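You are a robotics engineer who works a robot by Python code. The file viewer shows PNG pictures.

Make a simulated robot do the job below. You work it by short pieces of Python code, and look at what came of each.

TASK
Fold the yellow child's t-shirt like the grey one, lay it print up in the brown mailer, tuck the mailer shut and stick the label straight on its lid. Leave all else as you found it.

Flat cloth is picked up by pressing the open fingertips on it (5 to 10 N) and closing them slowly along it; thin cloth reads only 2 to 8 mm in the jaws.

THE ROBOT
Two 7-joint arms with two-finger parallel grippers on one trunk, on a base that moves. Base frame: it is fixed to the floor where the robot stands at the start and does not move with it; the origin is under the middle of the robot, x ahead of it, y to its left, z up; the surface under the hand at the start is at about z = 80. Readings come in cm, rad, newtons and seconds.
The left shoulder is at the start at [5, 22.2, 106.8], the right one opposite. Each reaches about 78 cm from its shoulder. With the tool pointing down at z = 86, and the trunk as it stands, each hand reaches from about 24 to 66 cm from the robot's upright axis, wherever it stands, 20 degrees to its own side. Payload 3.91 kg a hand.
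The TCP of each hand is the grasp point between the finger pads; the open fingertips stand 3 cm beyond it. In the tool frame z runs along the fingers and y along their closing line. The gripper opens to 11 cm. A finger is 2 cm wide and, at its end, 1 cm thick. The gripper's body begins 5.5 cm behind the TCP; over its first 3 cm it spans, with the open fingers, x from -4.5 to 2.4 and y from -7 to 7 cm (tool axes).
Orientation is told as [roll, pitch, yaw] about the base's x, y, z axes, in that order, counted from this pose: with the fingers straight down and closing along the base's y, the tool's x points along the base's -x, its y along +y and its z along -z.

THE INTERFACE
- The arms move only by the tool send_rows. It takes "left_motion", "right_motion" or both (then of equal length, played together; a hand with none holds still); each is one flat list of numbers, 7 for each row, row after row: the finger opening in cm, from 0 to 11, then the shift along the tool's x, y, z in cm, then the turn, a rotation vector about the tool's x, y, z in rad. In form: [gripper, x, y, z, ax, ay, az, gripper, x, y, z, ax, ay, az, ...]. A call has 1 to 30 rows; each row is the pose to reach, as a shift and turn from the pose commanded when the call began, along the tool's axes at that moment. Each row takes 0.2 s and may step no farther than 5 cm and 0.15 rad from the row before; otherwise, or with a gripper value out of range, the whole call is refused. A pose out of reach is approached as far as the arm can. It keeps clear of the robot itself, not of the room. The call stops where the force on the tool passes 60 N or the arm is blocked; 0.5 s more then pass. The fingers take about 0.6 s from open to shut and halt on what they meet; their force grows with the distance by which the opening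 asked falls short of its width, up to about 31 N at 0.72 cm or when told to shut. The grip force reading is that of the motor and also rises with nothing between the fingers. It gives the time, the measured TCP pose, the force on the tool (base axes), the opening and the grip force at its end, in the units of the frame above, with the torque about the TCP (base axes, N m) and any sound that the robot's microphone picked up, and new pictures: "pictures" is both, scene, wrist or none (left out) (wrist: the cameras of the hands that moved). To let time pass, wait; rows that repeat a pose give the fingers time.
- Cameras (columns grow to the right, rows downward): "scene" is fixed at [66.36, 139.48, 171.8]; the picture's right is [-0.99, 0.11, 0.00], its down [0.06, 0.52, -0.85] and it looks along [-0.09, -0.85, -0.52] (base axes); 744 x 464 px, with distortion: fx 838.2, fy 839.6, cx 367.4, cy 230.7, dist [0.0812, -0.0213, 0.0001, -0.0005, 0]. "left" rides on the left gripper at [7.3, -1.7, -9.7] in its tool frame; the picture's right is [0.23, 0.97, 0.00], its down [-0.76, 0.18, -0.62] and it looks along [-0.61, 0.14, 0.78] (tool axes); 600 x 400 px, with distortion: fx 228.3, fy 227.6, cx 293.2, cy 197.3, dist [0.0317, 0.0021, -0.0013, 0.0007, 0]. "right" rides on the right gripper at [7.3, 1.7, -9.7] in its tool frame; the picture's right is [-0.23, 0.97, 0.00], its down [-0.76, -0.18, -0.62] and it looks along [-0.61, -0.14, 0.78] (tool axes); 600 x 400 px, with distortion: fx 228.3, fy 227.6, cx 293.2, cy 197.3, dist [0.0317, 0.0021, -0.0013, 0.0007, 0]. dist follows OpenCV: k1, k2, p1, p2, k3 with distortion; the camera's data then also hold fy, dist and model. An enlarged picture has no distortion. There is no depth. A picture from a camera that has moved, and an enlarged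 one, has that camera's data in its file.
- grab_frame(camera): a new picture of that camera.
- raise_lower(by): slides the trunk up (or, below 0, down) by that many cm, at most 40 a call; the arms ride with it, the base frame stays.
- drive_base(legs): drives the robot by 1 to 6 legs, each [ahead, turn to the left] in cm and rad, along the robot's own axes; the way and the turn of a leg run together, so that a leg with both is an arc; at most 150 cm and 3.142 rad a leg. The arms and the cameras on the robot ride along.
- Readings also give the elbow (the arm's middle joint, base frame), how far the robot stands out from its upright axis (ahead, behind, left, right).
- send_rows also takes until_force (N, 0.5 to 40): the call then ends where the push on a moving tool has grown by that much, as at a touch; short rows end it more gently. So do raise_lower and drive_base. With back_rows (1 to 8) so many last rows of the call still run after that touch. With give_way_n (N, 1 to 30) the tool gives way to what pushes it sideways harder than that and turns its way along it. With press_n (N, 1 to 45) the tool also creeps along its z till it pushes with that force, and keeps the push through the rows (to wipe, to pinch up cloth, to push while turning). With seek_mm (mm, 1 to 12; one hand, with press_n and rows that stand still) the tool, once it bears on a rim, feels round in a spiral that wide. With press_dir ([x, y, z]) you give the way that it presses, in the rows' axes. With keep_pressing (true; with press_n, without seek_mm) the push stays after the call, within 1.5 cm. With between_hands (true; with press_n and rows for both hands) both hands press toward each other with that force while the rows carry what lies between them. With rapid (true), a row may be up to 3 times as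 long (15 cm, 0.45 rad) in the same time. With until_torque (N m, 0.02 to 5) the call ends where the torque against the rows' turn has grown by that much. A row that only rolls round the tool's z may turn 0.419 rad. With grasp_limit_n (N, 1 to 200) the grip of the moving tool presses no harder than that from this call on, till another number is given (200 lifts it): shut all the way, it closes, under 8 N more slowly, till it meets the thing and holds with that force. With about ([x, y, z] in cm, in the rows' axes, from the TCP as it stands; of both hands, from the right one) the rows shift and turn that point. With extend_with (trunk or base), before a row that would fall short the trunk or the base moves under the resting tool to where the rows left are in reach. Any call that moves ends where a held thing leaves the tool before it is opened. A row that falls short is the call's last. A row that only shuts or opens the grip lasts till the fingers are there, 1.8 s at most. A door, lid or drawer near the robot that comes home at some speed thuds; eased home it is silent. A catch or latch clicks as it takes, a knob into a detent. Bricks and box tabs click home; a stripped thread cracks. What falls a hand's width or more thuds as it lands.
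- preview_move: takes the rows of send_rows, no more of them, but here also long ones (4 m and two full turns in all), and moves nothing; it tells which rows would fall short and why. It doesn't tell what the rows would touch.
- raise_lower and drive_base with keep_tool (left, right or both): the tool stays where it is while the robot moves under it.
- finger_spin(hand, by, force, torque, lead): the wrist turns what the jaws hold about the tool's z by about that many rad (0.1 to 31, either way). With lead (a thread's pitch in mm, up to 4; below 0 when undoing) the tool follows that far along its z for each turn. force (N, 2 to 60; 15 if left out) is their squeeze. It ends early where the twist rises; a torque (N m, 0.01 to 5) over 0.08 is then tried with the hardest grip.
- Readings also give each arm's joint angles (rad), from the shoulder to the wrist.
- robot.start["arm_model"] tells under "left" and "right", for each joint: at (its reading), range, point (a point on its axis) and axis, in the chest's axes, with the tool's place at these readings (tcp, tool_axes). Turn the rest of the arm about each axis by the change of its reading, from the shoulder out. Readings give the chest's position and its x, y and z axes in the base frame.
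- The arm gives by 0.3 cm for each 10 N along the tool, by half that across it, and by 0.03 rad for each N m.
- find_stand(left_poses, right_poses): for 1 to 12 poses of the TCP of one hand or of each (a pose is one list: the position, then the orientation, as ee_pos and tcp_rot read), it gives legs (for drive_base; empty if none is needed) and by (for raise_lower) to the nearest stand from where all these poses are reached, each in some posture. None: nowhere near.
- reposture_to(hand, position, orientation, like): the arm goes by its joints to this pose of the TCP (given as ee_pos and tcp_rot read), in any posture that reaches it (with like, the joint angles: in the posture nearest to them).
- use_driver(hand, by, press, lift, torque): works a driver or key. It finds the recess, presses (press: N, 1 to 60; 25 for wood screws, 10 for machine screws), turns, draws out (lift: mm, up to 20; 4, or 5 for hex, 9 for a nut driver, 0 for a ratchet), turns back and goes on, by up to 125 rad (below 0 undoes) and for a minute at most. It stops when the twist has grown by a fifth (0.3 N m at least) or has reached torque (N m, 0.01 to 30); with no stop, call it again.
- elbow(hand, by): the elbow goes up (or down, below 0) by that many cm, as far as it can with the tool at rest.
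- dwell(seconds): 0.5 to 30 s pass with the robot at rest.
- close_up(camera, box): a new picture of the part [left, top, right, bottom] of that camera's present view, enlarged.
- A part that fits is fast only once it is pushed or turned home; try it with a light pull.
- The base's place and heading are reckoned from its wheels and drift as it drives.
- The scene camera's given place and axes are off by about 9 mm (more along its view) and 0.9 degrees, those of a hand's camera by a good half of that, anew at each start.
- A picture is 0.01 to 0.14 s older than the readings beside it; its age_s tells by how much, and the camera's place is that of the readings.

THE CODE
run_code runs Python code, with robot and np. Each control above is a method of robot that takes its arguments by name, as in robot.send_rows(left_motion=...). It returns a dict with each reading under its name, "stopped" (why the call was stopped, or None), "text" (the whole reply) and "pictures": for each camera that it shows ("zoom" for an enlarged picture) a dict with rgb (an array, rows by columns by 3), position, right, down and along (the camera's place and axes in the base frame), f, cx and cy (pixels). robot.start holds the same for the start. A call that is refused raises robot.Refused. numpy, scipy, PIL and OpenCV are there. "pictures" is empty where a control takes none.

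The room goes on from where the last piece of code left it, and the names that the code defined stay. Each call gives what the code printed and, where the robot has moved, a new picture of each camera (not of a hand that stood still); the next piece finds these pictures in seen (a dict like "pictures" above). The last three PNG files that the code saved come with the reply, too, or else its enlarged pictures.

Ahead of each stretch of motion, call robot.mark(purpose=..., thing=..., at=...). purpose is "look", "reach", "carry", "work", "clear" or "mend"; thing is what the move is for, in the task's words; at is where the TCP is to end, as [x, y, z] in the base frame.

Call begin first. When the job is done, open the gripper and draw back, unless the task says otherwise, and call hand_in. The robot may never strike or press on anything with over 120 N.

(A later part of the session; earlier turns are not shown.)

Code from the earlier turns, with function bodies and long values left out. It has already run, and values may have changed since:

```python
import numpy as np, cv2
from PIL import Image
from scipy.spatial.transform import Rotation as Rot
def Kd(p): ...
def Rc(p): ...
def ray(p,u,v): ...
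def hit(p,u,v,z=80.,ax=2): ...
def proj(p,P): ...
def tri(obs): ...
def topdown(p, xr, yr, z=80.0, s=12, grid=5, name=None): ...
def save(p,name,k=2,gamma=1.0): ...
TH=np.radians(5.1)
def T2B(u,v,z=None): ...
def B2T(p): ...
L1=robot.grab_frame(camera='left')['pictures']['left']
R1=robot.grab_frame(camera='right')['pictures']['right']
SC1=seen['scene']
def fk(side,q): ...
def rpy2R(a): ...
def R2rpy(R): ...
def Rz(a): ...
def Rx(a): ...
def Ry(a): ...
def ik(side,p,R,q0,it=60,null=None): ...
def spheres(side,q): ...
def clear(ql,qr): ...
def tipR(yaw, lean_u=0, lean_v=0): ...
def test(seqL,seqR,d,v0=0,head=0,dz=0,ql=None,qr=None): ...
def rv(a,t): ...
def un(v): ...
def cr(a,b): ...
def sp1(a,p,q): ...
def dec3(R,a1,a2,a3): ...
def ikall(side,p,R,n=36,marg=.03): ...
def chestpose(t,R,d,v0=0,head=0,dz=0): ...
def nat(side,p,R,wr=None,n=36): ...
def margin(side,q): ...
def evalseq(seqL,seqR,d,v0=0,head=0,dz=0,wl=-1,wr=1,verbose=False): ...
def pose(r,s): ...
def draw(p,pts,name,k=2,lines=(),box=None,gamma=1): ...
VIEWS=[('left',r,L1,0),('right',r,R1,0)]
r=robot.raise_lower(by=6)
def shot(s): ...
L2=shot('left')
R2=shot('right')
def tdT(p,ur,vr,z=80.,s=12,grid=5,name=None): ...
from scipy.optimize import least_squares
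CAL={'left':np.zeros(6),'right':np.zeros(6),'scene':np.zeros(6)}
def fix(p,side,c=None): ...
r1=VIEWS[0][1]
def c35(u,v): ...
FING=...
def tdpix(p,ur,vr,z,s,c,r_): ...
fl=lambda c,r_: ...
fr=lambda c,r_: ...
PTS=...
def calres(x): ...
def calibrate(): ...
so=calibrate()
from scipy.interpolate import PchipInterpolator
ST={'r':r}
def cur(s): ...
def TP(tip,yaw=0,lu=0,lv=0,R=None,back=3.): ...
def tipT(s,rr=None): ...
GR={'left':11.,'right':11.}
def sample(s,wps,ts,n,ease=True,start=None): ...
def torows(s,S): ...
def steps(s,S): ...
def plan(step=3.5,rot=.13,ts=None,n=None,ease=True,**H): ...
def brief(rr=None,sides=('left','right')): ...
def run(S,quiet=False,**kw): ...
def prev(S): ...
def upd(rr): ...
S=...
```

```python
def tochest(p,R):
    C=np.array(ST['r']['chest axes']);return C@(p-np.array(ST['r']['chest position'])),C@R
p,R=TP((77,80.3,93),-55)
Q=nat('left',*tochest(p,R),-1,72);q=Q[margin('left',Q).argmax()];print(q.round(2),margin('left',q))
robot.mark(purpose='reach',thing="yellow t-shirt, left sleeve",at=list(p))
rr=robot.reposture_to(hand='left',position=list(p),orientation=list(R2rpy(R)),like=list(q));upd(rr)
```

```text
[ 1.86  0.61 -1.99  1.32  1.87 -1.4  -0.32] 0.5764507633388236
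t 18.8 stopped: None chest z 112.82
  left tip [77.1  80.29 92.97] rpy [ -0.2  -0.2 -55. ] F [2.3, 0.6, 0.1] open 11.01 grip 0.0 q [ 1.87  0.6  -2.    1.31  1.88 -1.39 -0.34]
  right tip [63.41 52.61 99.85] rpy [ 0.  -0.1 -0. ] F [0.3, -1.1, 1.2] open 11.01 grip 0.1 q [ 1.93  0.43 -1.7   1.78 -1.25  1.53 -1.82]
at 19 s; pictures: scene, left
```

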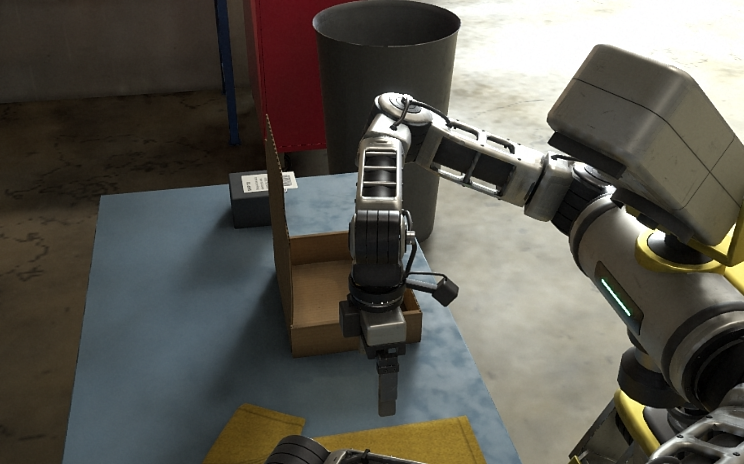

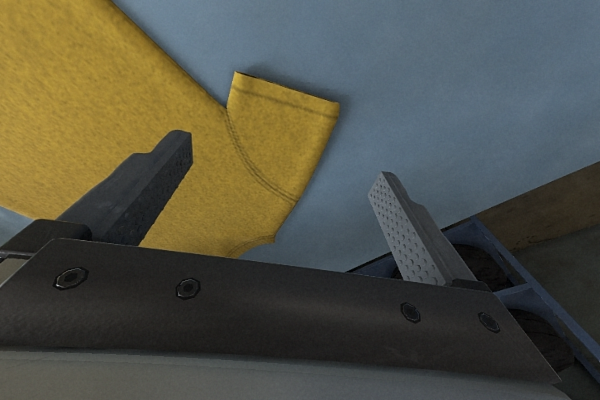

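```python
L3=seen['left'];r3=ST['r']
for n,uv in dict(tip=(339.5,102.5),low=(234.5,70.5),pit=(226,109),colL=(274,243)).items(): print(n,B2T(hit(fix(L3,'left'),*uv,80.6)).round(2))
S=plan(left=[(TP((78.3,80.3,84),-60),4.5),(TP((78.3,80.3,80),-60),4.5),(TP((78.3,67,91),-80,-12,0),4.5),(TP((78.3,54,82),-100,-25,0),4.5)],
       right=[(TP((50.5,73.2,84),90),4.5),(TP((50.5,73.2,80),90),4.5),(TP((50.5,67.5,85),90,0,-18),4.5),(TP((50.5,61.8,82),90,0,-33),4.5)],ts=[.45,.55,.8,1])
g=prev(S);print(g.keys())
```

```text
tip [80.5 84.3 80.6]
low [71.42 78.58 80.6 ]
pit [73.06 75.1  80.6 ]
colL [91.73 63.44 80.6 ]
30 rows: every row is in reach
dict_keys(['stopped', 'text', 'every row is in reach', 'pictures'])
at 19 s; pictures: scene
```

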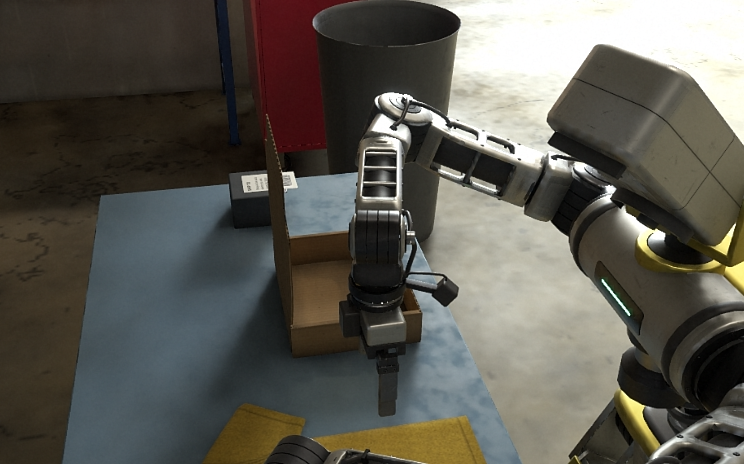

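```python
A=TP((78.3,80.7,81.8),-60);B=TP((50.5,73.2,81.8),90)
robot.mark(purpose='reach',thing="yellow t-shirt, left sleeve and left hem corner",at=list(B[0]))
S=plan(left=[(TP((78.2,80.7,86),-59),5.5),(A,4.5)],right=[(TP((51.5,71.5,87),80),5.5),(B,4.5)],ts=[.8,1])
print(len(S['left']));rr=run(S)
```

```text
18
t 22.9 stopped: None chest z 112.74
  left tip [78.31 80.78 81.85] rpy [  0.2  -0.1 -60. ] F [1.2, 0.6, -0.9] open 4.54 grip 0.0 q [ 1.65  0.55 -2.05  1.19  1.8  -1.19 -0.46]
  right tip [50.47 73.19 81.83] rpy [ 0.1  0.1 90. ] F [0.4, -0.2, 2.8] open 4.64 grip 0.1 q [ 1.56 -0.29 -1.86  1.56 -1.57  1.29 -2.86]
  >> left joints allow a turn about the tool's z of: [2.443, -3.491] | right joints allow a turn about the tool's z of: [5.76, 0.0]
at 23 s; pictures: scene, right, left
```

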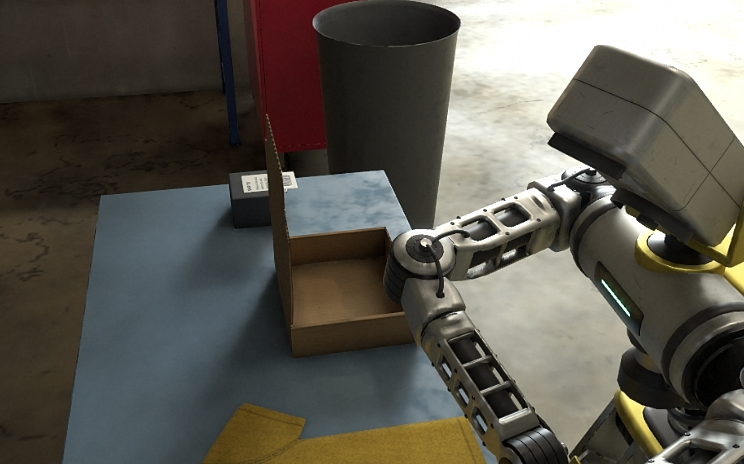

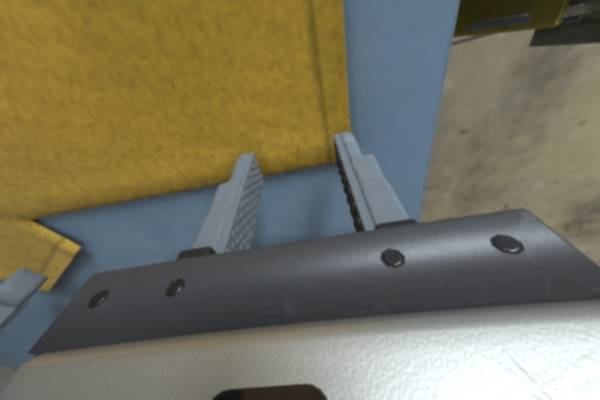

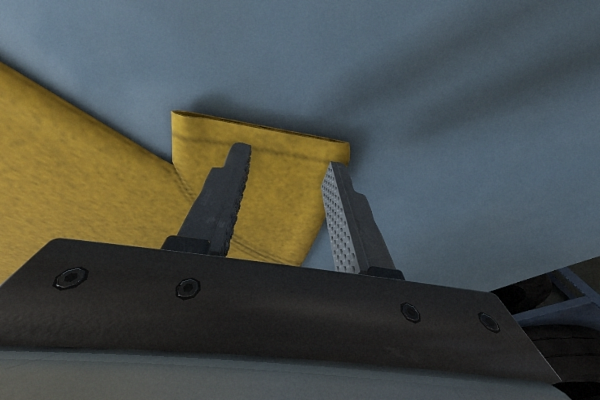

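```python
L4=seen['left'];R4=seen['right'];r4=ST['r']
def zoom(s,box,name,k=2,gamma=1.):
    z=robot.close_up(camera=s,box=list(box))['pictures']['zoom'];save(z,name,k,gamma);return z
ZL4=zoom('left',(160,85,385,235),'z1.png',2,.7);ZR4=zoom('right',(185,85,410,235),'z2.png',2)
for n,uv in dict(tip=(350,143),low=(171.5,111),pit=(172,163)).items(): print(n,B2T(hit(fix(L4,'left'),*uv,80.6)).round(2))
for n,uv in dict(side=(280,173),side2=(150,197),hem=(348,100),hem2=(344,10),pit=(35,219),tbl=(445,80)).items(): print(n,B2T(hit(fix(R4,'right'),*uv,80.5)).round(2))
```

```text
tip [80.63 84.27 80.6 ]
low [71.51 78.53 80.6 ]
pit [73.01 75.27 80.6 ]
side [51.95 74.84 80.5 ]
side2 [62.46 74.73 80.5 ]
hem [46.75 70.9  80.5 ]
hem2 [46.64 66.84 80.5 ]
pit [72.88 74.74 80.5 ]
tbl [41.53 71.12 80.5 ]
at 23 s; pictures: z1.png, z2.png
```

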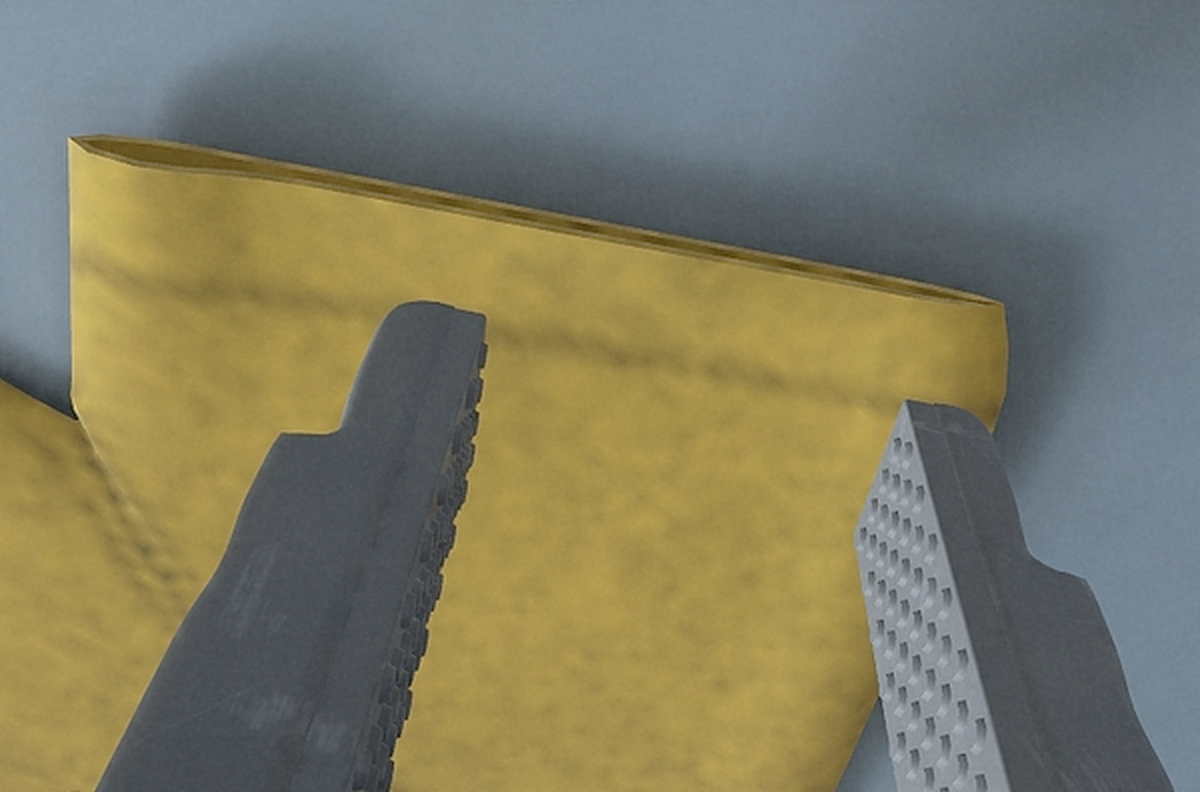

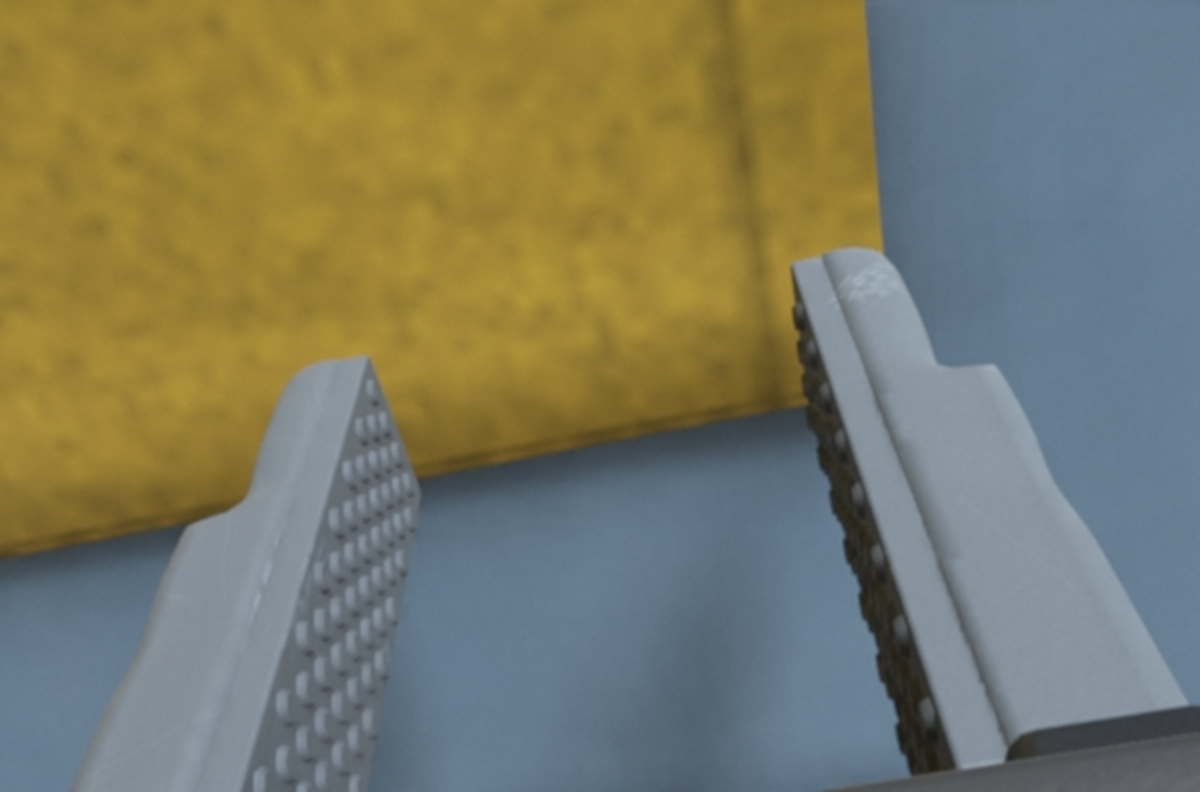

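```python
robot.mark(purpose='work',thing="yellow t-shirt: pinch up left sleeve and hem corner",at=list(TP((51.8,73.2,80.2),90)[0]))
def rowsT(s,g_d):
    "rows from (opening, shift in table frame)"
    p,R=cur(s);out=[]
    for g,d in g_d: out+=[float(g),*map(float,R.T@Rz(TH)@np.array(d,float)),0,0,0]
    GR[s]=g_d[-1][0];return out
dn=[(4.5,(0,0,-.6)),(4.5,(0,0,-1.))]+[(4.5,(0,0,-1.))]*3
rr=robot.send_rows(left_motion=rowsT('left',dn),right_motion=rowsT('right',dn),press_n=7);upd(rr)
```

```text
t 24.1 stopped: None chest z 112.75
  left tip [78.33 80.79 80.24] rpy [  0.2  -0.2 -60. ] F [0.7, 0.7, 7.4] open 4.54 grip 0.0 q [ 1.61  0.54 -2.04  1.17  1.79 -1.17 -0.47]
  right tip [50.39 73.14 80.8 ] rpy [-0.   0.1 89.9] F [0.5, -1.5, 2.4] open 4.64 grip 0.0 q [ 1.54 -0.3  -1.88  1.55 -1.59  1.27 -2.86]
  >> left joints allow a turn about the tool's z of: [2.443, -3.491] | right joints allow a turn about the tool's z of: [6.109, 0.0]
at 24 s; pictures: scene, right, left
```

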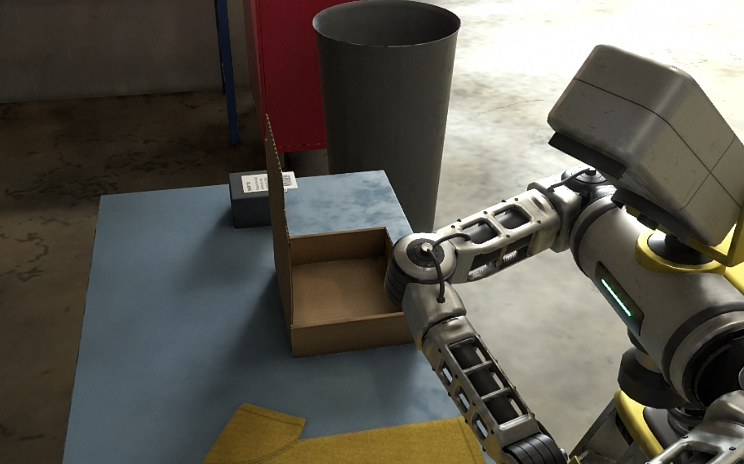

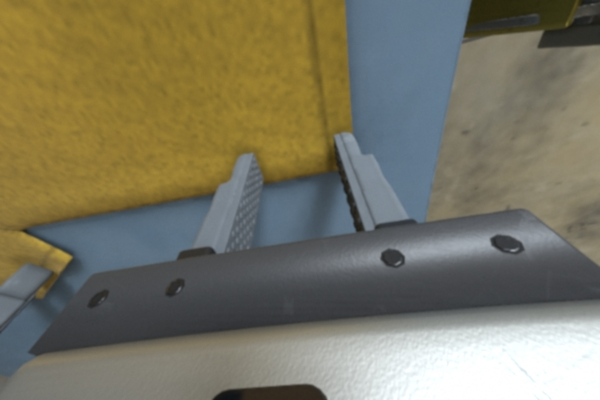

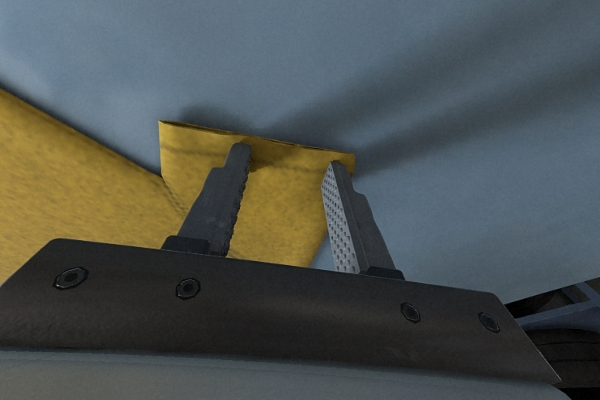

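```python
gs=np.linspace(4.5,0,10)[1:]
rr=robot.send_rows(left_motion=rowsT('left',[(g,(0,0,0)) for g in list(gs)+[0]]),press_n=7);ST['r']=rr;brief(sides=('left',))
rr=robot.send_rows(right_motion=rowsT('right',[(4.5,(0,0,-.3))]*4+[(g,((4.5-g)/3,0,-.3)) for g in list(gs)+[0]]),press_n=8.5);ST['r']=rr;brief(sides=('right',))
_=zoom('left',(160,85,385,235),'z1.png',2,.7);_=zoom('right',(185,85,410,235),'z2.png',2)
```

```text
t 32.7 stopped: None chest z 112.75
  left tip [78.33 80.7  80.25] rpy [  0.4   0.1 -60. ] F [1.7, -0.8, 6.9] open 0.48 grip 6.4 q [ 1.61  0.53 -2.04  1.17  1.78 -1.18 -0.46]
  >> left joints allow a turn about the tool's z of: [2.443, -3.491]
t 35.8 stopped: None chest z 112.75
  right tip [51.85 73.22 80.23] rpy [-0.  -0.3 90.2] F [-2.4, -0.9, 8.4] open 0.54 grip 3.3 q [ 1.53 -0.29 -1.89  1.5  -1.59  1.26 -2.91]
  >> right joints allow a turn about the tool's z of: [5.934, 0.0]
at 36 s; pictures: scene, right, left, z1.png, z2.png
```

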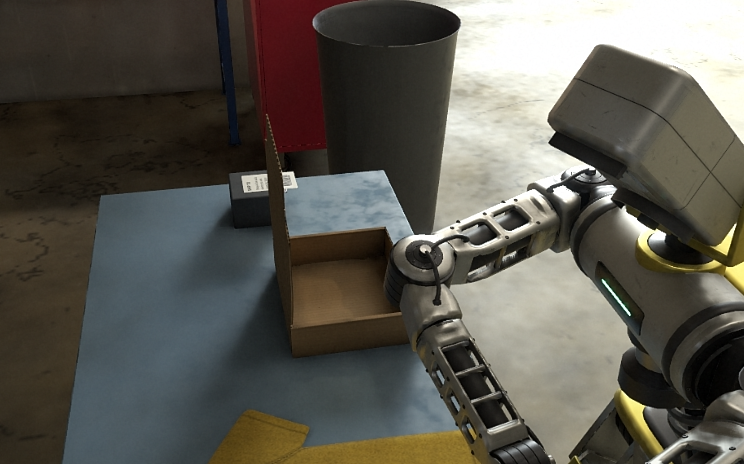

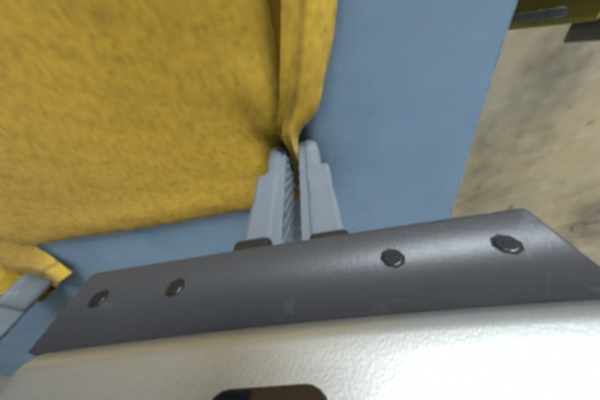

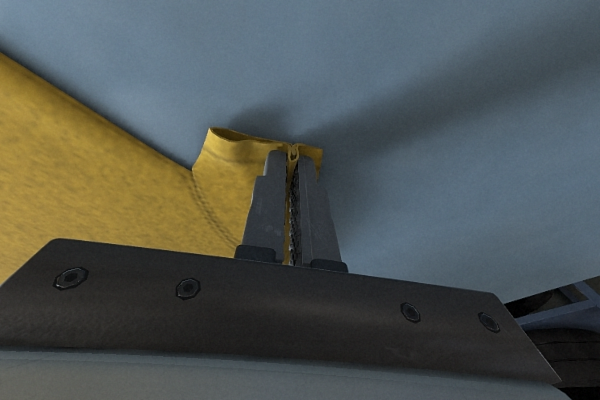

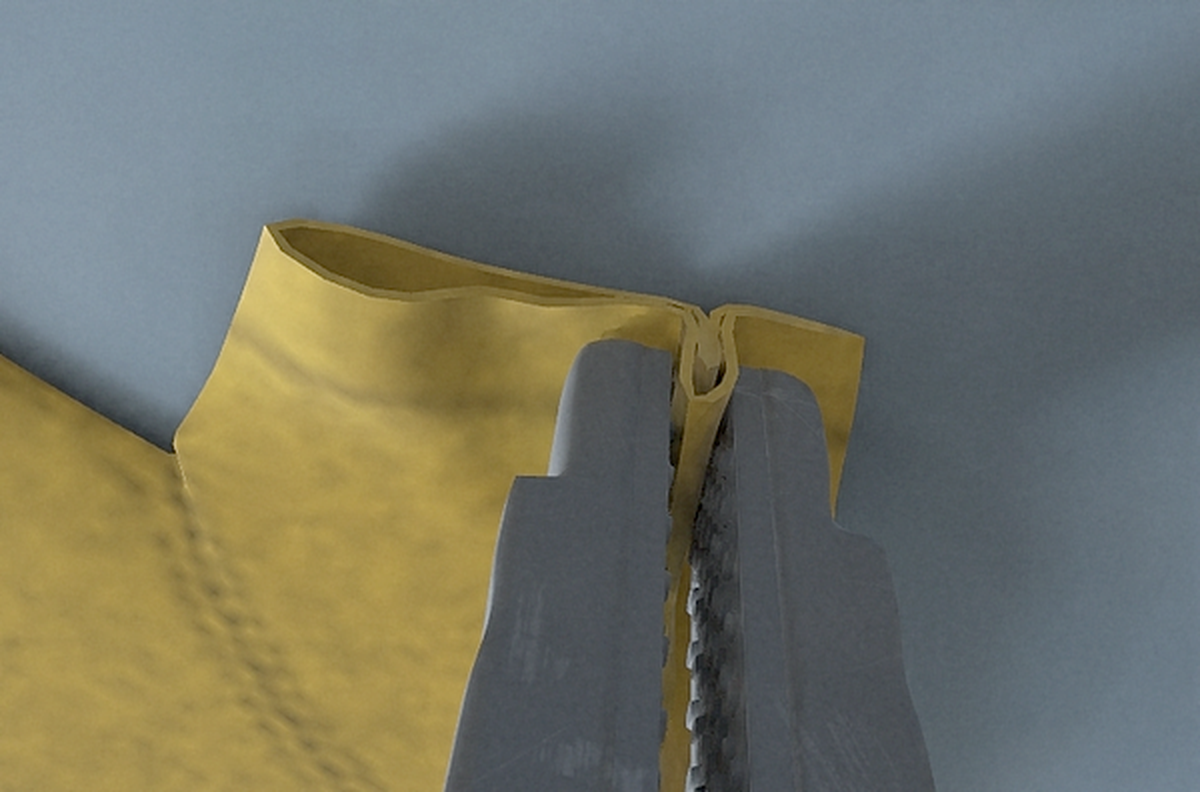

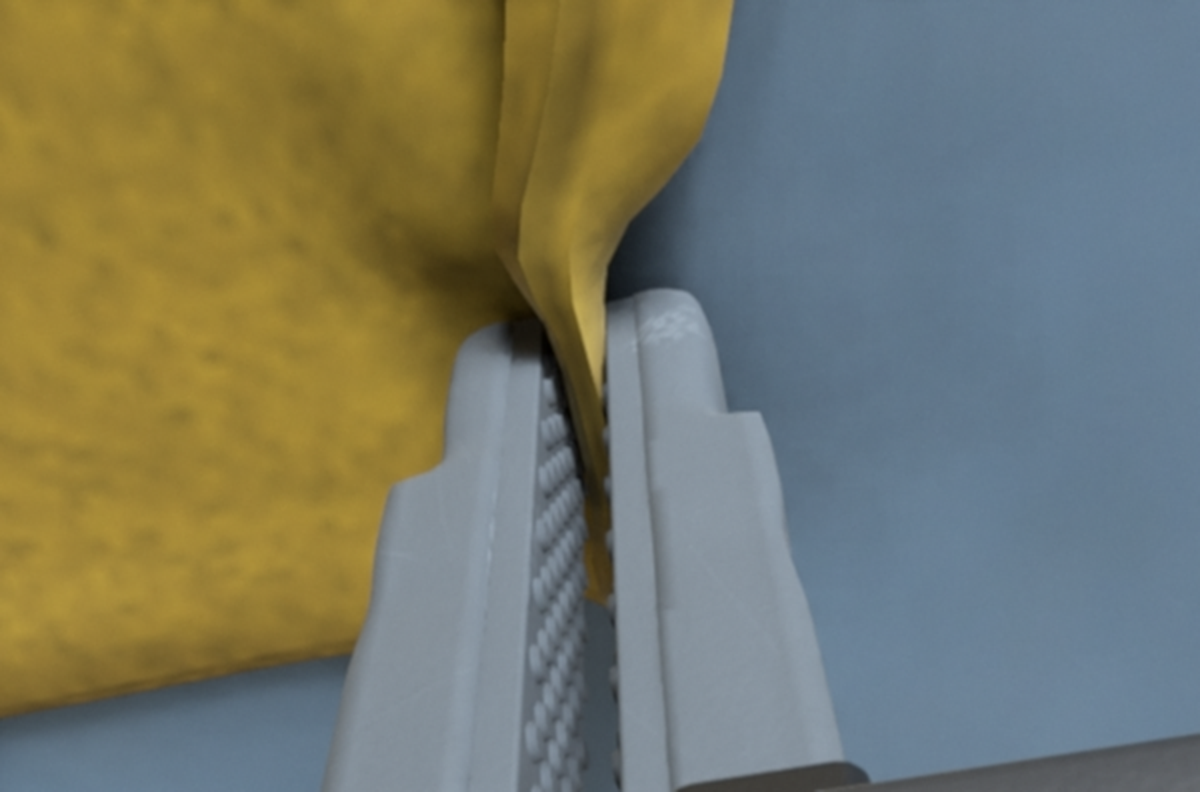

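```python
g=robot.grab_frame(camera='scene');print(g['text'][:600])
SC5=g['pictures']['scene'];L5=seen['left'];R5=seen['right'];r5=ST['r']
a=tdT(SC1,(40,92),(25,55),80.4,14);b=tdT(SC5,(40,92),(25,55),80.4,14);Image.fromarray(np.hstack([a,b])).save('td_scene.png')
a=tdT(fix(L5,'left'),(40,98),(40,90),80.4,13);b=tdT(fix(R5,'right'),(40,98),(40,90),80.4,13);Image.fromarray(np.hstack([a,b])).save('td_hands.png')
```

```text
taken
at 36 s; pictures: td_scene.png, td_hands.png
```

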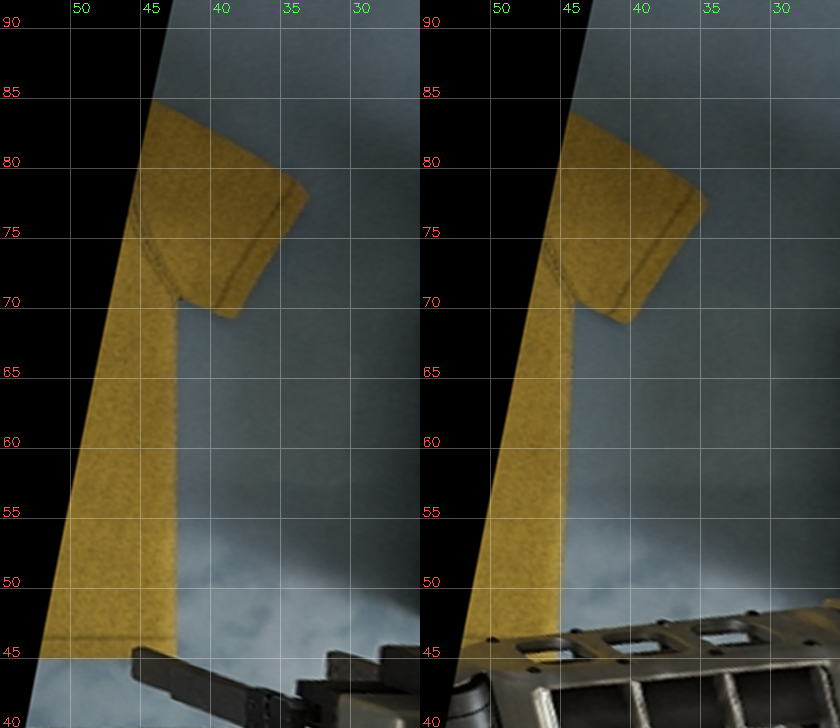

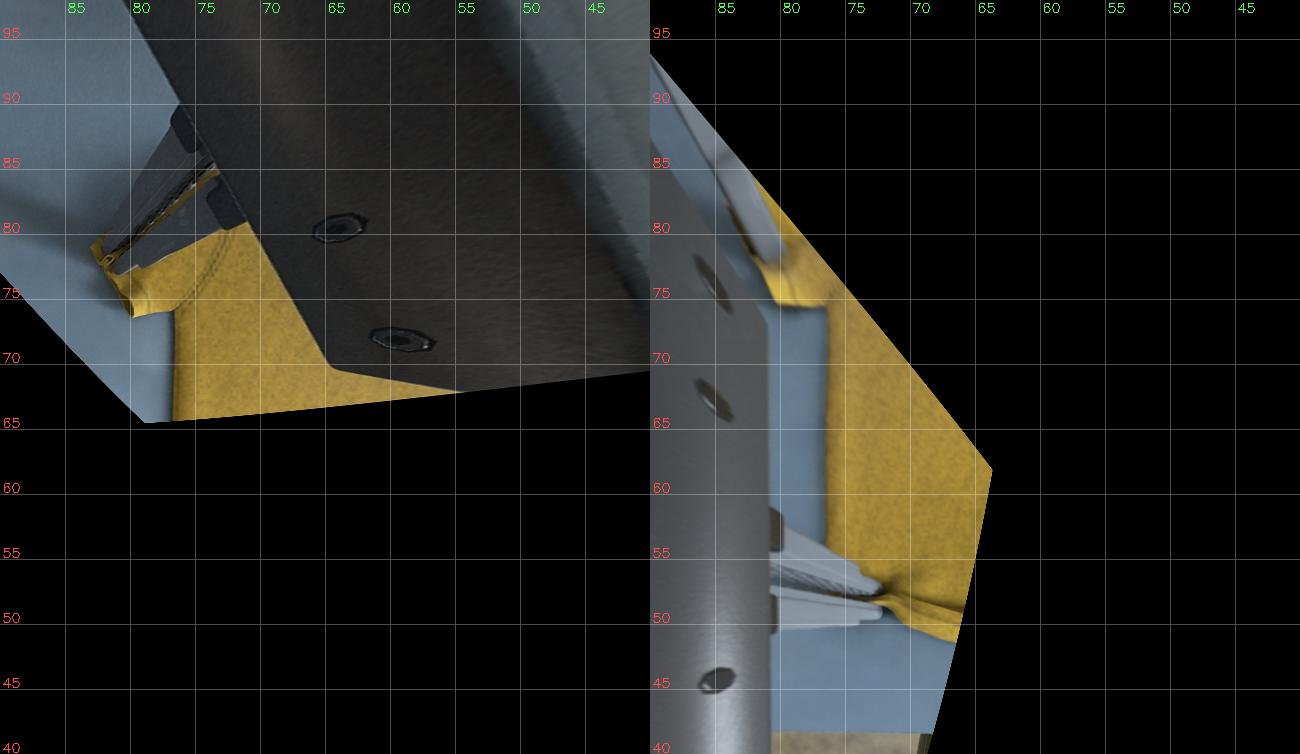

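```python
for lvn,lvf,luf in ((-50,-25,-25),(-45,-35,-30),(-55,-15,-20)):
    S=plan(left=[(TP((78.3,77.8,87),-66,-3,0),0),(TP((78.3,68.5,91.5),-80,-10,lvf*.4),0),(TP((78.3,59.5,88),-92,luf*.8,lvf*.8),0),(TP((78.3,55.8,82.2),-97,luf,lvf),0)],
       right=[(TP((51.7,72.3,83),90,0,lvn*.25),0),(TP((51.5,69,84.8),90,0,lvn*.6),0),(TP((51.3,66.5,84),90,0,lvn*.9),0),(TP((51.2,65.3,82.2),90,0,lvn),0)],step=2)
    prev(S)
```

```text
30 rows: every row is in reach
30 rows: every row is in reach
30 rows: every row is in reach
at 36 s; pictures: scene
```

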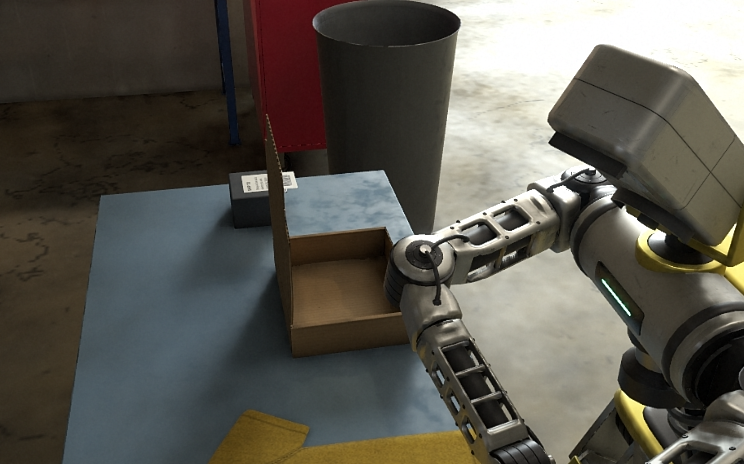

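```python
robot.mark(purpose='work',thing="yellow t-shirt: fold the left side in",at=list(TP((78.3,55.8,82.2),-97,-28,-30)[0]))
S=plan(left=[(TP((78.3,78.2,86.5),-66,-3,0),0),(TP((78.3,68.5,91.5),-80,-10,-12),0)],
       right=[(TP((51.8,72.5,83),90,0,-12),0),(TP((51.6,69.2,85),90,0,-30),0)],step=1.8,rot=.08)
print(len(S['left']));rr=run(S)
```

```text
15
t 39.8 stopped: None chest z 112.73
  left tip [78.32 68.52 91.18] rpy [ 11.6   9.8 -77.9] F [0.9, -1.2, -0.2] open 0.48 grip 5.9 q [ 1.84  0.24 -2.02  1.29  1.68 -1.37 -0.38]
  right tip [51.66 69.24 84.76] rpy [  0.3 -29.5  89.5] F [1.8, 1.2, 0.8] open 0.35 grip 30.9 q [ 1.51  0.22 -1.83  2.05 -1.94  0.86 -2.76]
  >> left joints allow a turn about the tool's z of: [2.618, -3.316] | right joints allow a turn about the tool's z of: [6.283, -1.571]
at 40 s; pictures: scene, right, left
```

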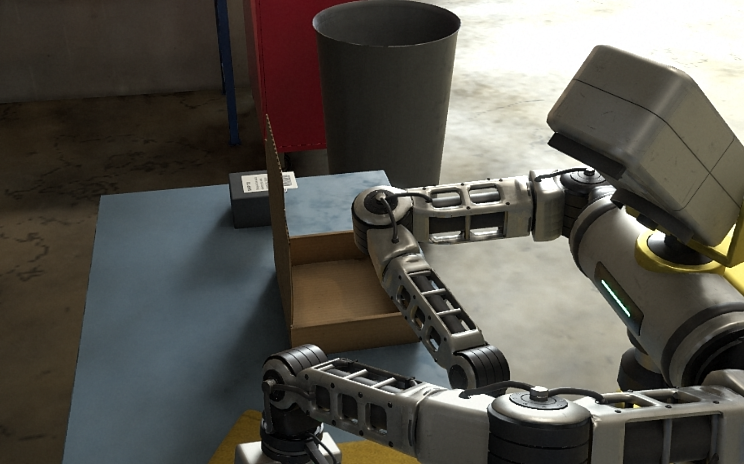

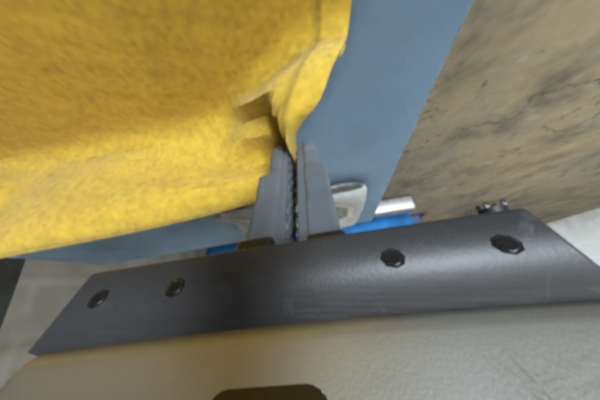

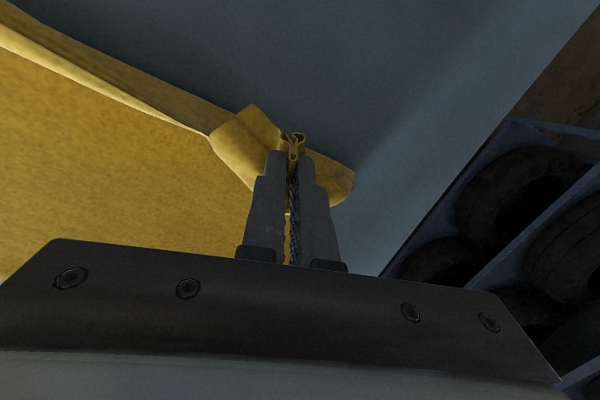

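```python
S=plan(left=[(TP((78.3,60,88),-92,-22,-24),0),(TP((78.3,55.3,82.4),-97,-28,-30),0)],
       right=[(TP((51.4,66.3,84.3),90,0,-43),0),(TP((51.3,64.8,82.4),90,0,-50),0)],step=1.8,rot=.08)
print(len(S['left']));rr=run(S)
L6=shot('left');R6=shot('right');print(B2T(R6['position']))
a=tdT(fix(L6,'left'),(40,98),(40,90),80.8,13);b=tdT(fix(R6,'right'),(40,98),(40,90),80.8,13);Image.fromarray(np.hstack([a,b])).save('td_hands.png')
```

```text
13
t 43.2 stopped: None chest z 112.84
  left tip [78.28 55.41 82.38] rpy [ 28.6  29.8 -81.4] F [1.0, -2.0, -0.2] open 0.48 grip 5.6 q [ 1.45 -0.38 -2.03  0.74  1.18 -1.54 -0.34]
  right tip [51.4  64.76 82.35] rpy [ -0.7 -50.2  90.8] F [1.0, 1.1, -0.9] open 0.35 grip 30.8 q [ 1.36  0.58 -2.    2.17 -2.36  0.39 -2.76]
  >> left joints allow a turn about the tool's z of: [2.618, -3.491] | right joints allow a turn about the tool's z of: [6.283, -0.873]
[49.69361949 50.36190011 84.94      ]
at 43 s; pictures: scene, right, left, td_hands.png
```

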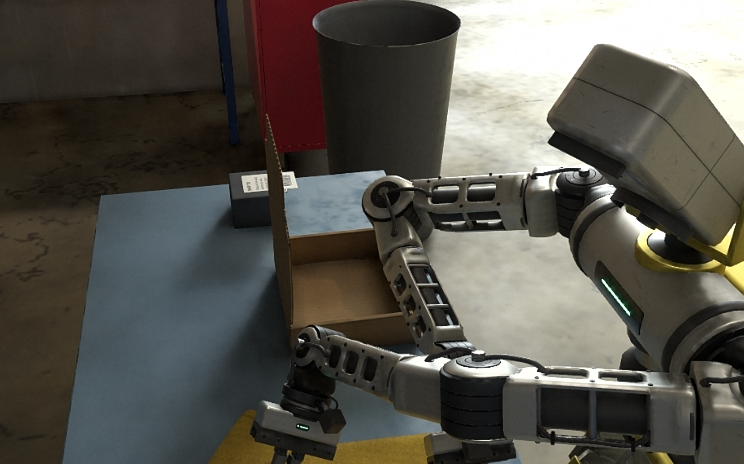

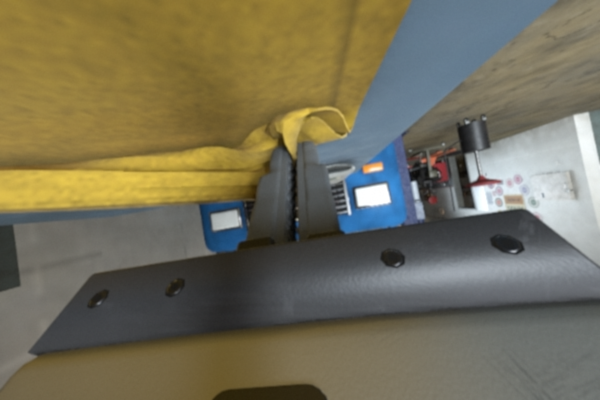

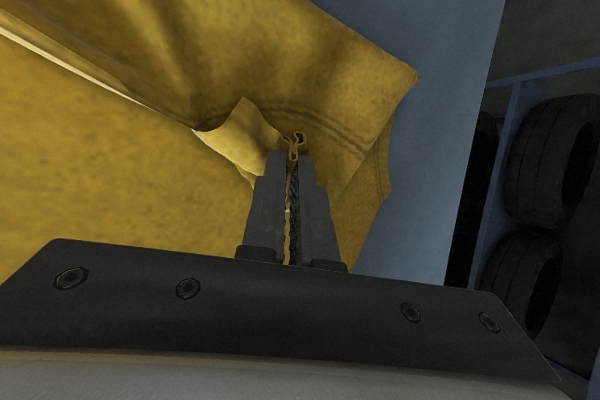

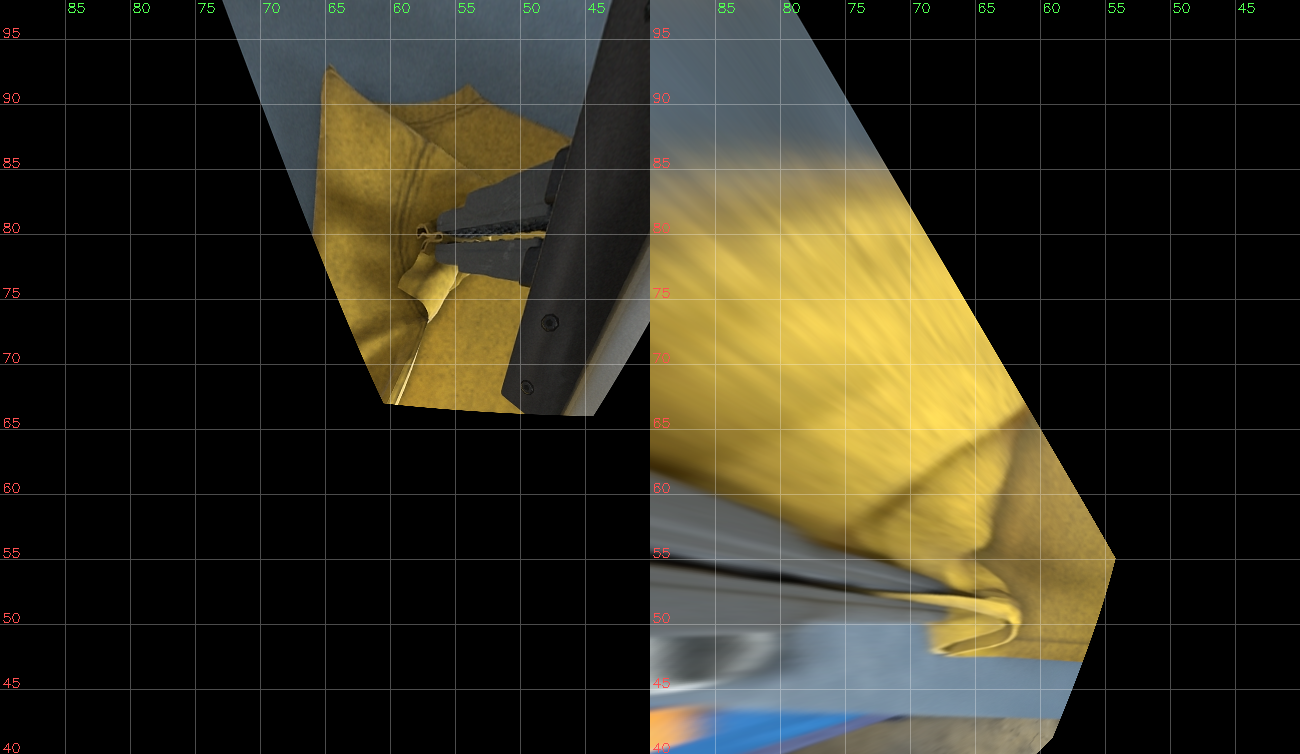

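```python
_=zoom('left',(130,0,460,220),'z1.png',2,.7);_=zoom('right',(160,60,400,220),'z2.png',2);_=zoom('left',(0,0,270,180),'z3.png',2,.7)
print(B2T(L6['position']))
```

```text
[70.76389573 55.38877378 95.        ]
at 43 s; pictures: z1.png, z2.png, z3.png
```

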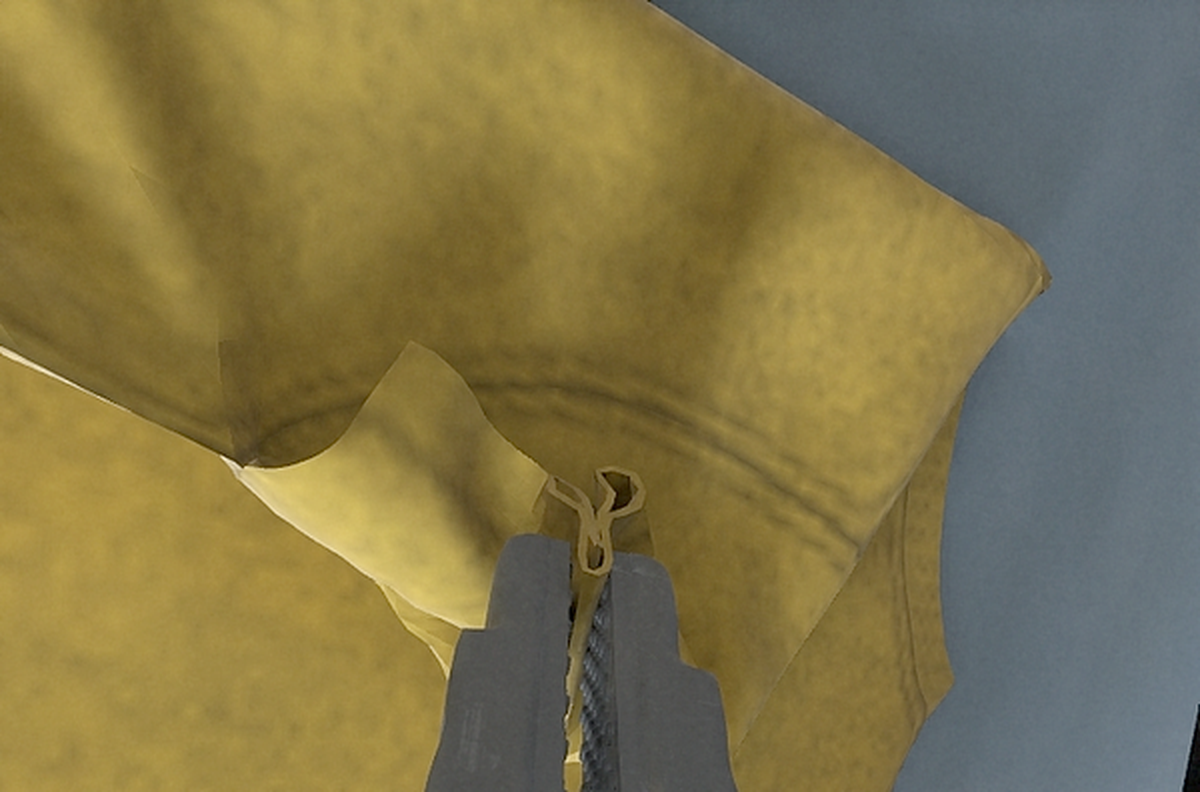

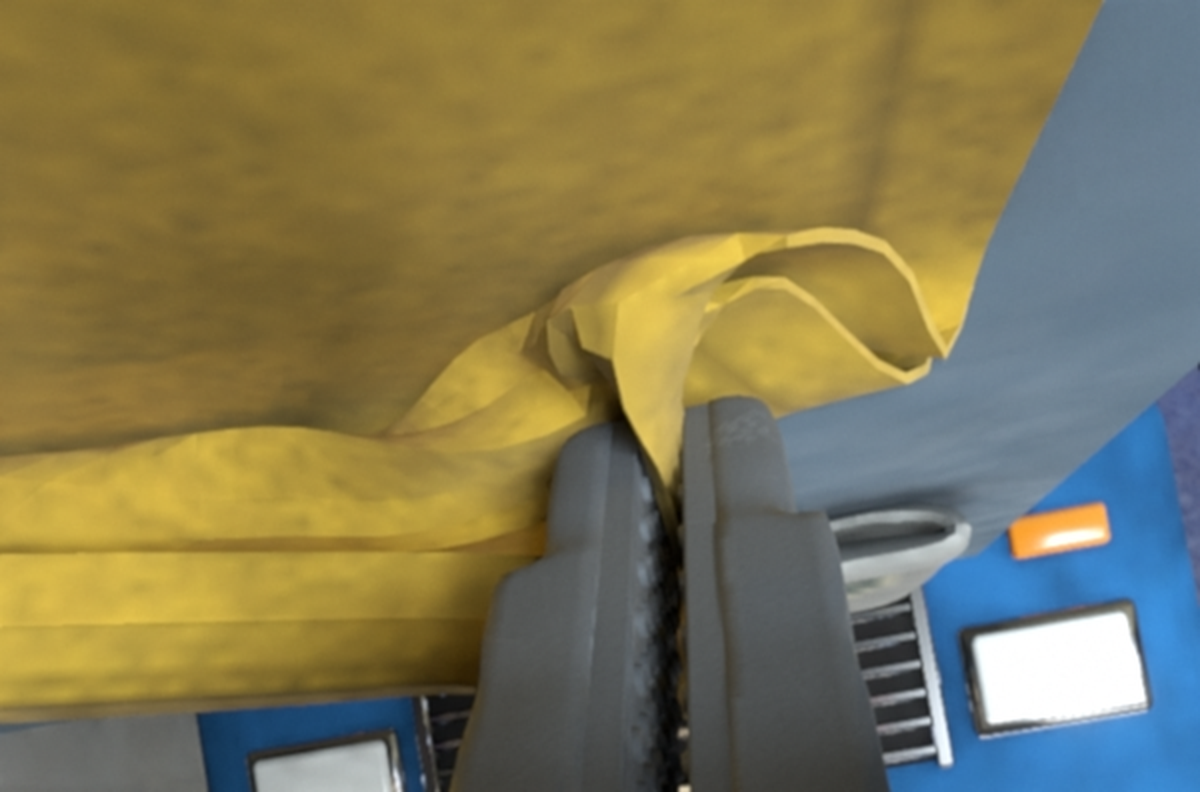

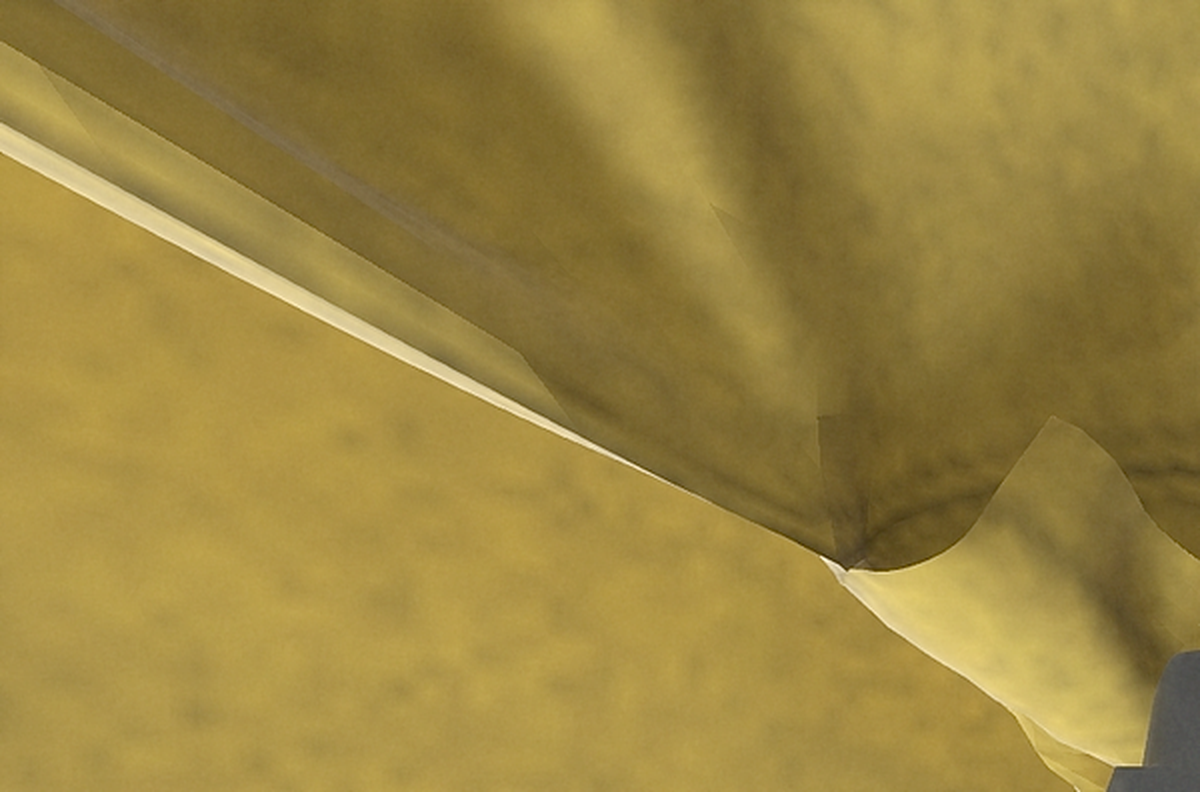

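```python
robot.mark(purpose='mend',thing="yellow t-shirt: let the left fold roll out to the grey one's width",at=list(TP((78.3,61,82.4),-97,-22,-35)[0]))
S=plan(left=[(TP((78.3,62,88.5),-92,-20,-28),0),(TP((78.3,71,90),-88,-14,-28),0)],
       right=[(TP((51.5,67,84.6),90,0,-53),0),(TP((51.6,71,84.8),90,0,-56),0)],step=2,rot=.08)
print(len(S['left']));rr=run(S)
```

```text
11
t 45.9 stopped: None chest z 112.89
  left tip [78.38 70.98 89.96] rpy [ 16.7  26.6 -80.7] F [2.7, -1.1, -1.0] open 0.45 grip 4.9 q [ 1.68  0.19 -1.88  1.27  1.32 -1.65 -0.4 ]
  right tip [51.61 71.03 84.76] rpy [  0.8 -55.9  89.4] F [1.9, -1.1, -0.7] open 0.35 grip 30.2 q [ 1.28  0.43 -1.88  2.08 -2.39  0.4  -2.69]
  >> left joints allow a turn about the tool's z of: [2.618, -3.491] | right joints allow a turn about the tool's z of: [5.061, -0.873]
at 46 s; pictures: scene, right, left
```

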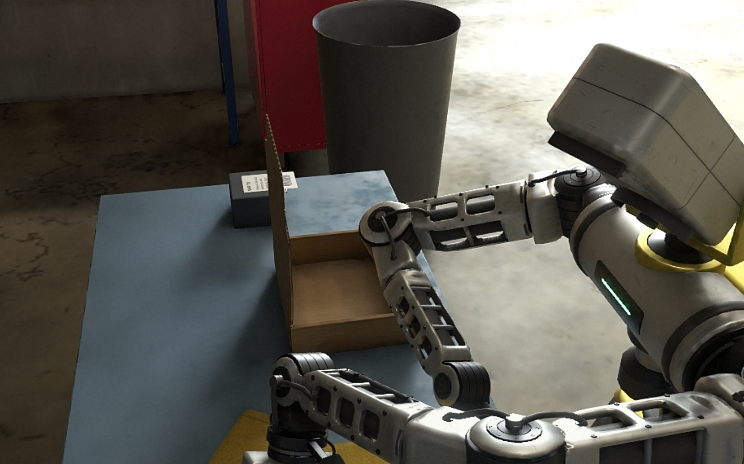

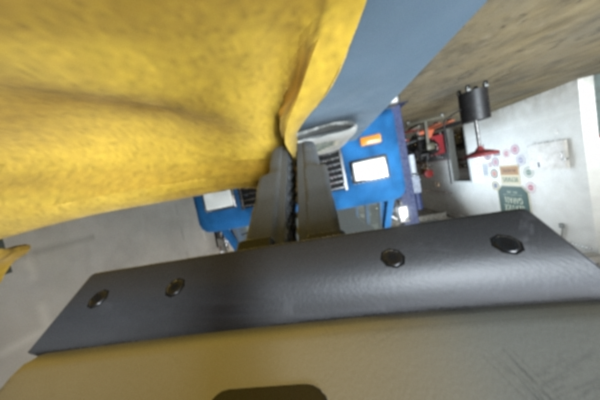

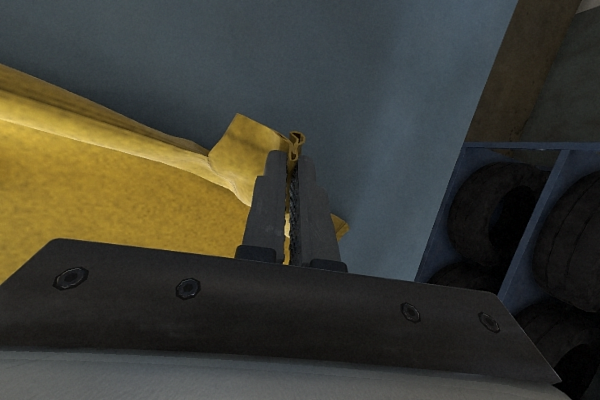

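```python
L7=shot('left');R7=shot('right');print(B2T(R7['position']),B2T(L7['position']))
a=tdT(fix(L7,'left'),(40,98),(40,90),80.5,13);b=tdT(fix(R7,'right'),(40,98),(40,90),80.4,13);Image.fromarray(np.hstack([a,b])).save('td_hands.png')
_=zoom('left',(0,30,390,290),'z1.png',2,.7);_=zoom('right',(120,0,420,200),'z2.png',2)
```

```text
[49.89455391 56.43809343 85.92      ] [ 73.0997134  71.3242203 103.69     ]
at 46 s; pictures: td_hands.png, z1.png, z2.png
```

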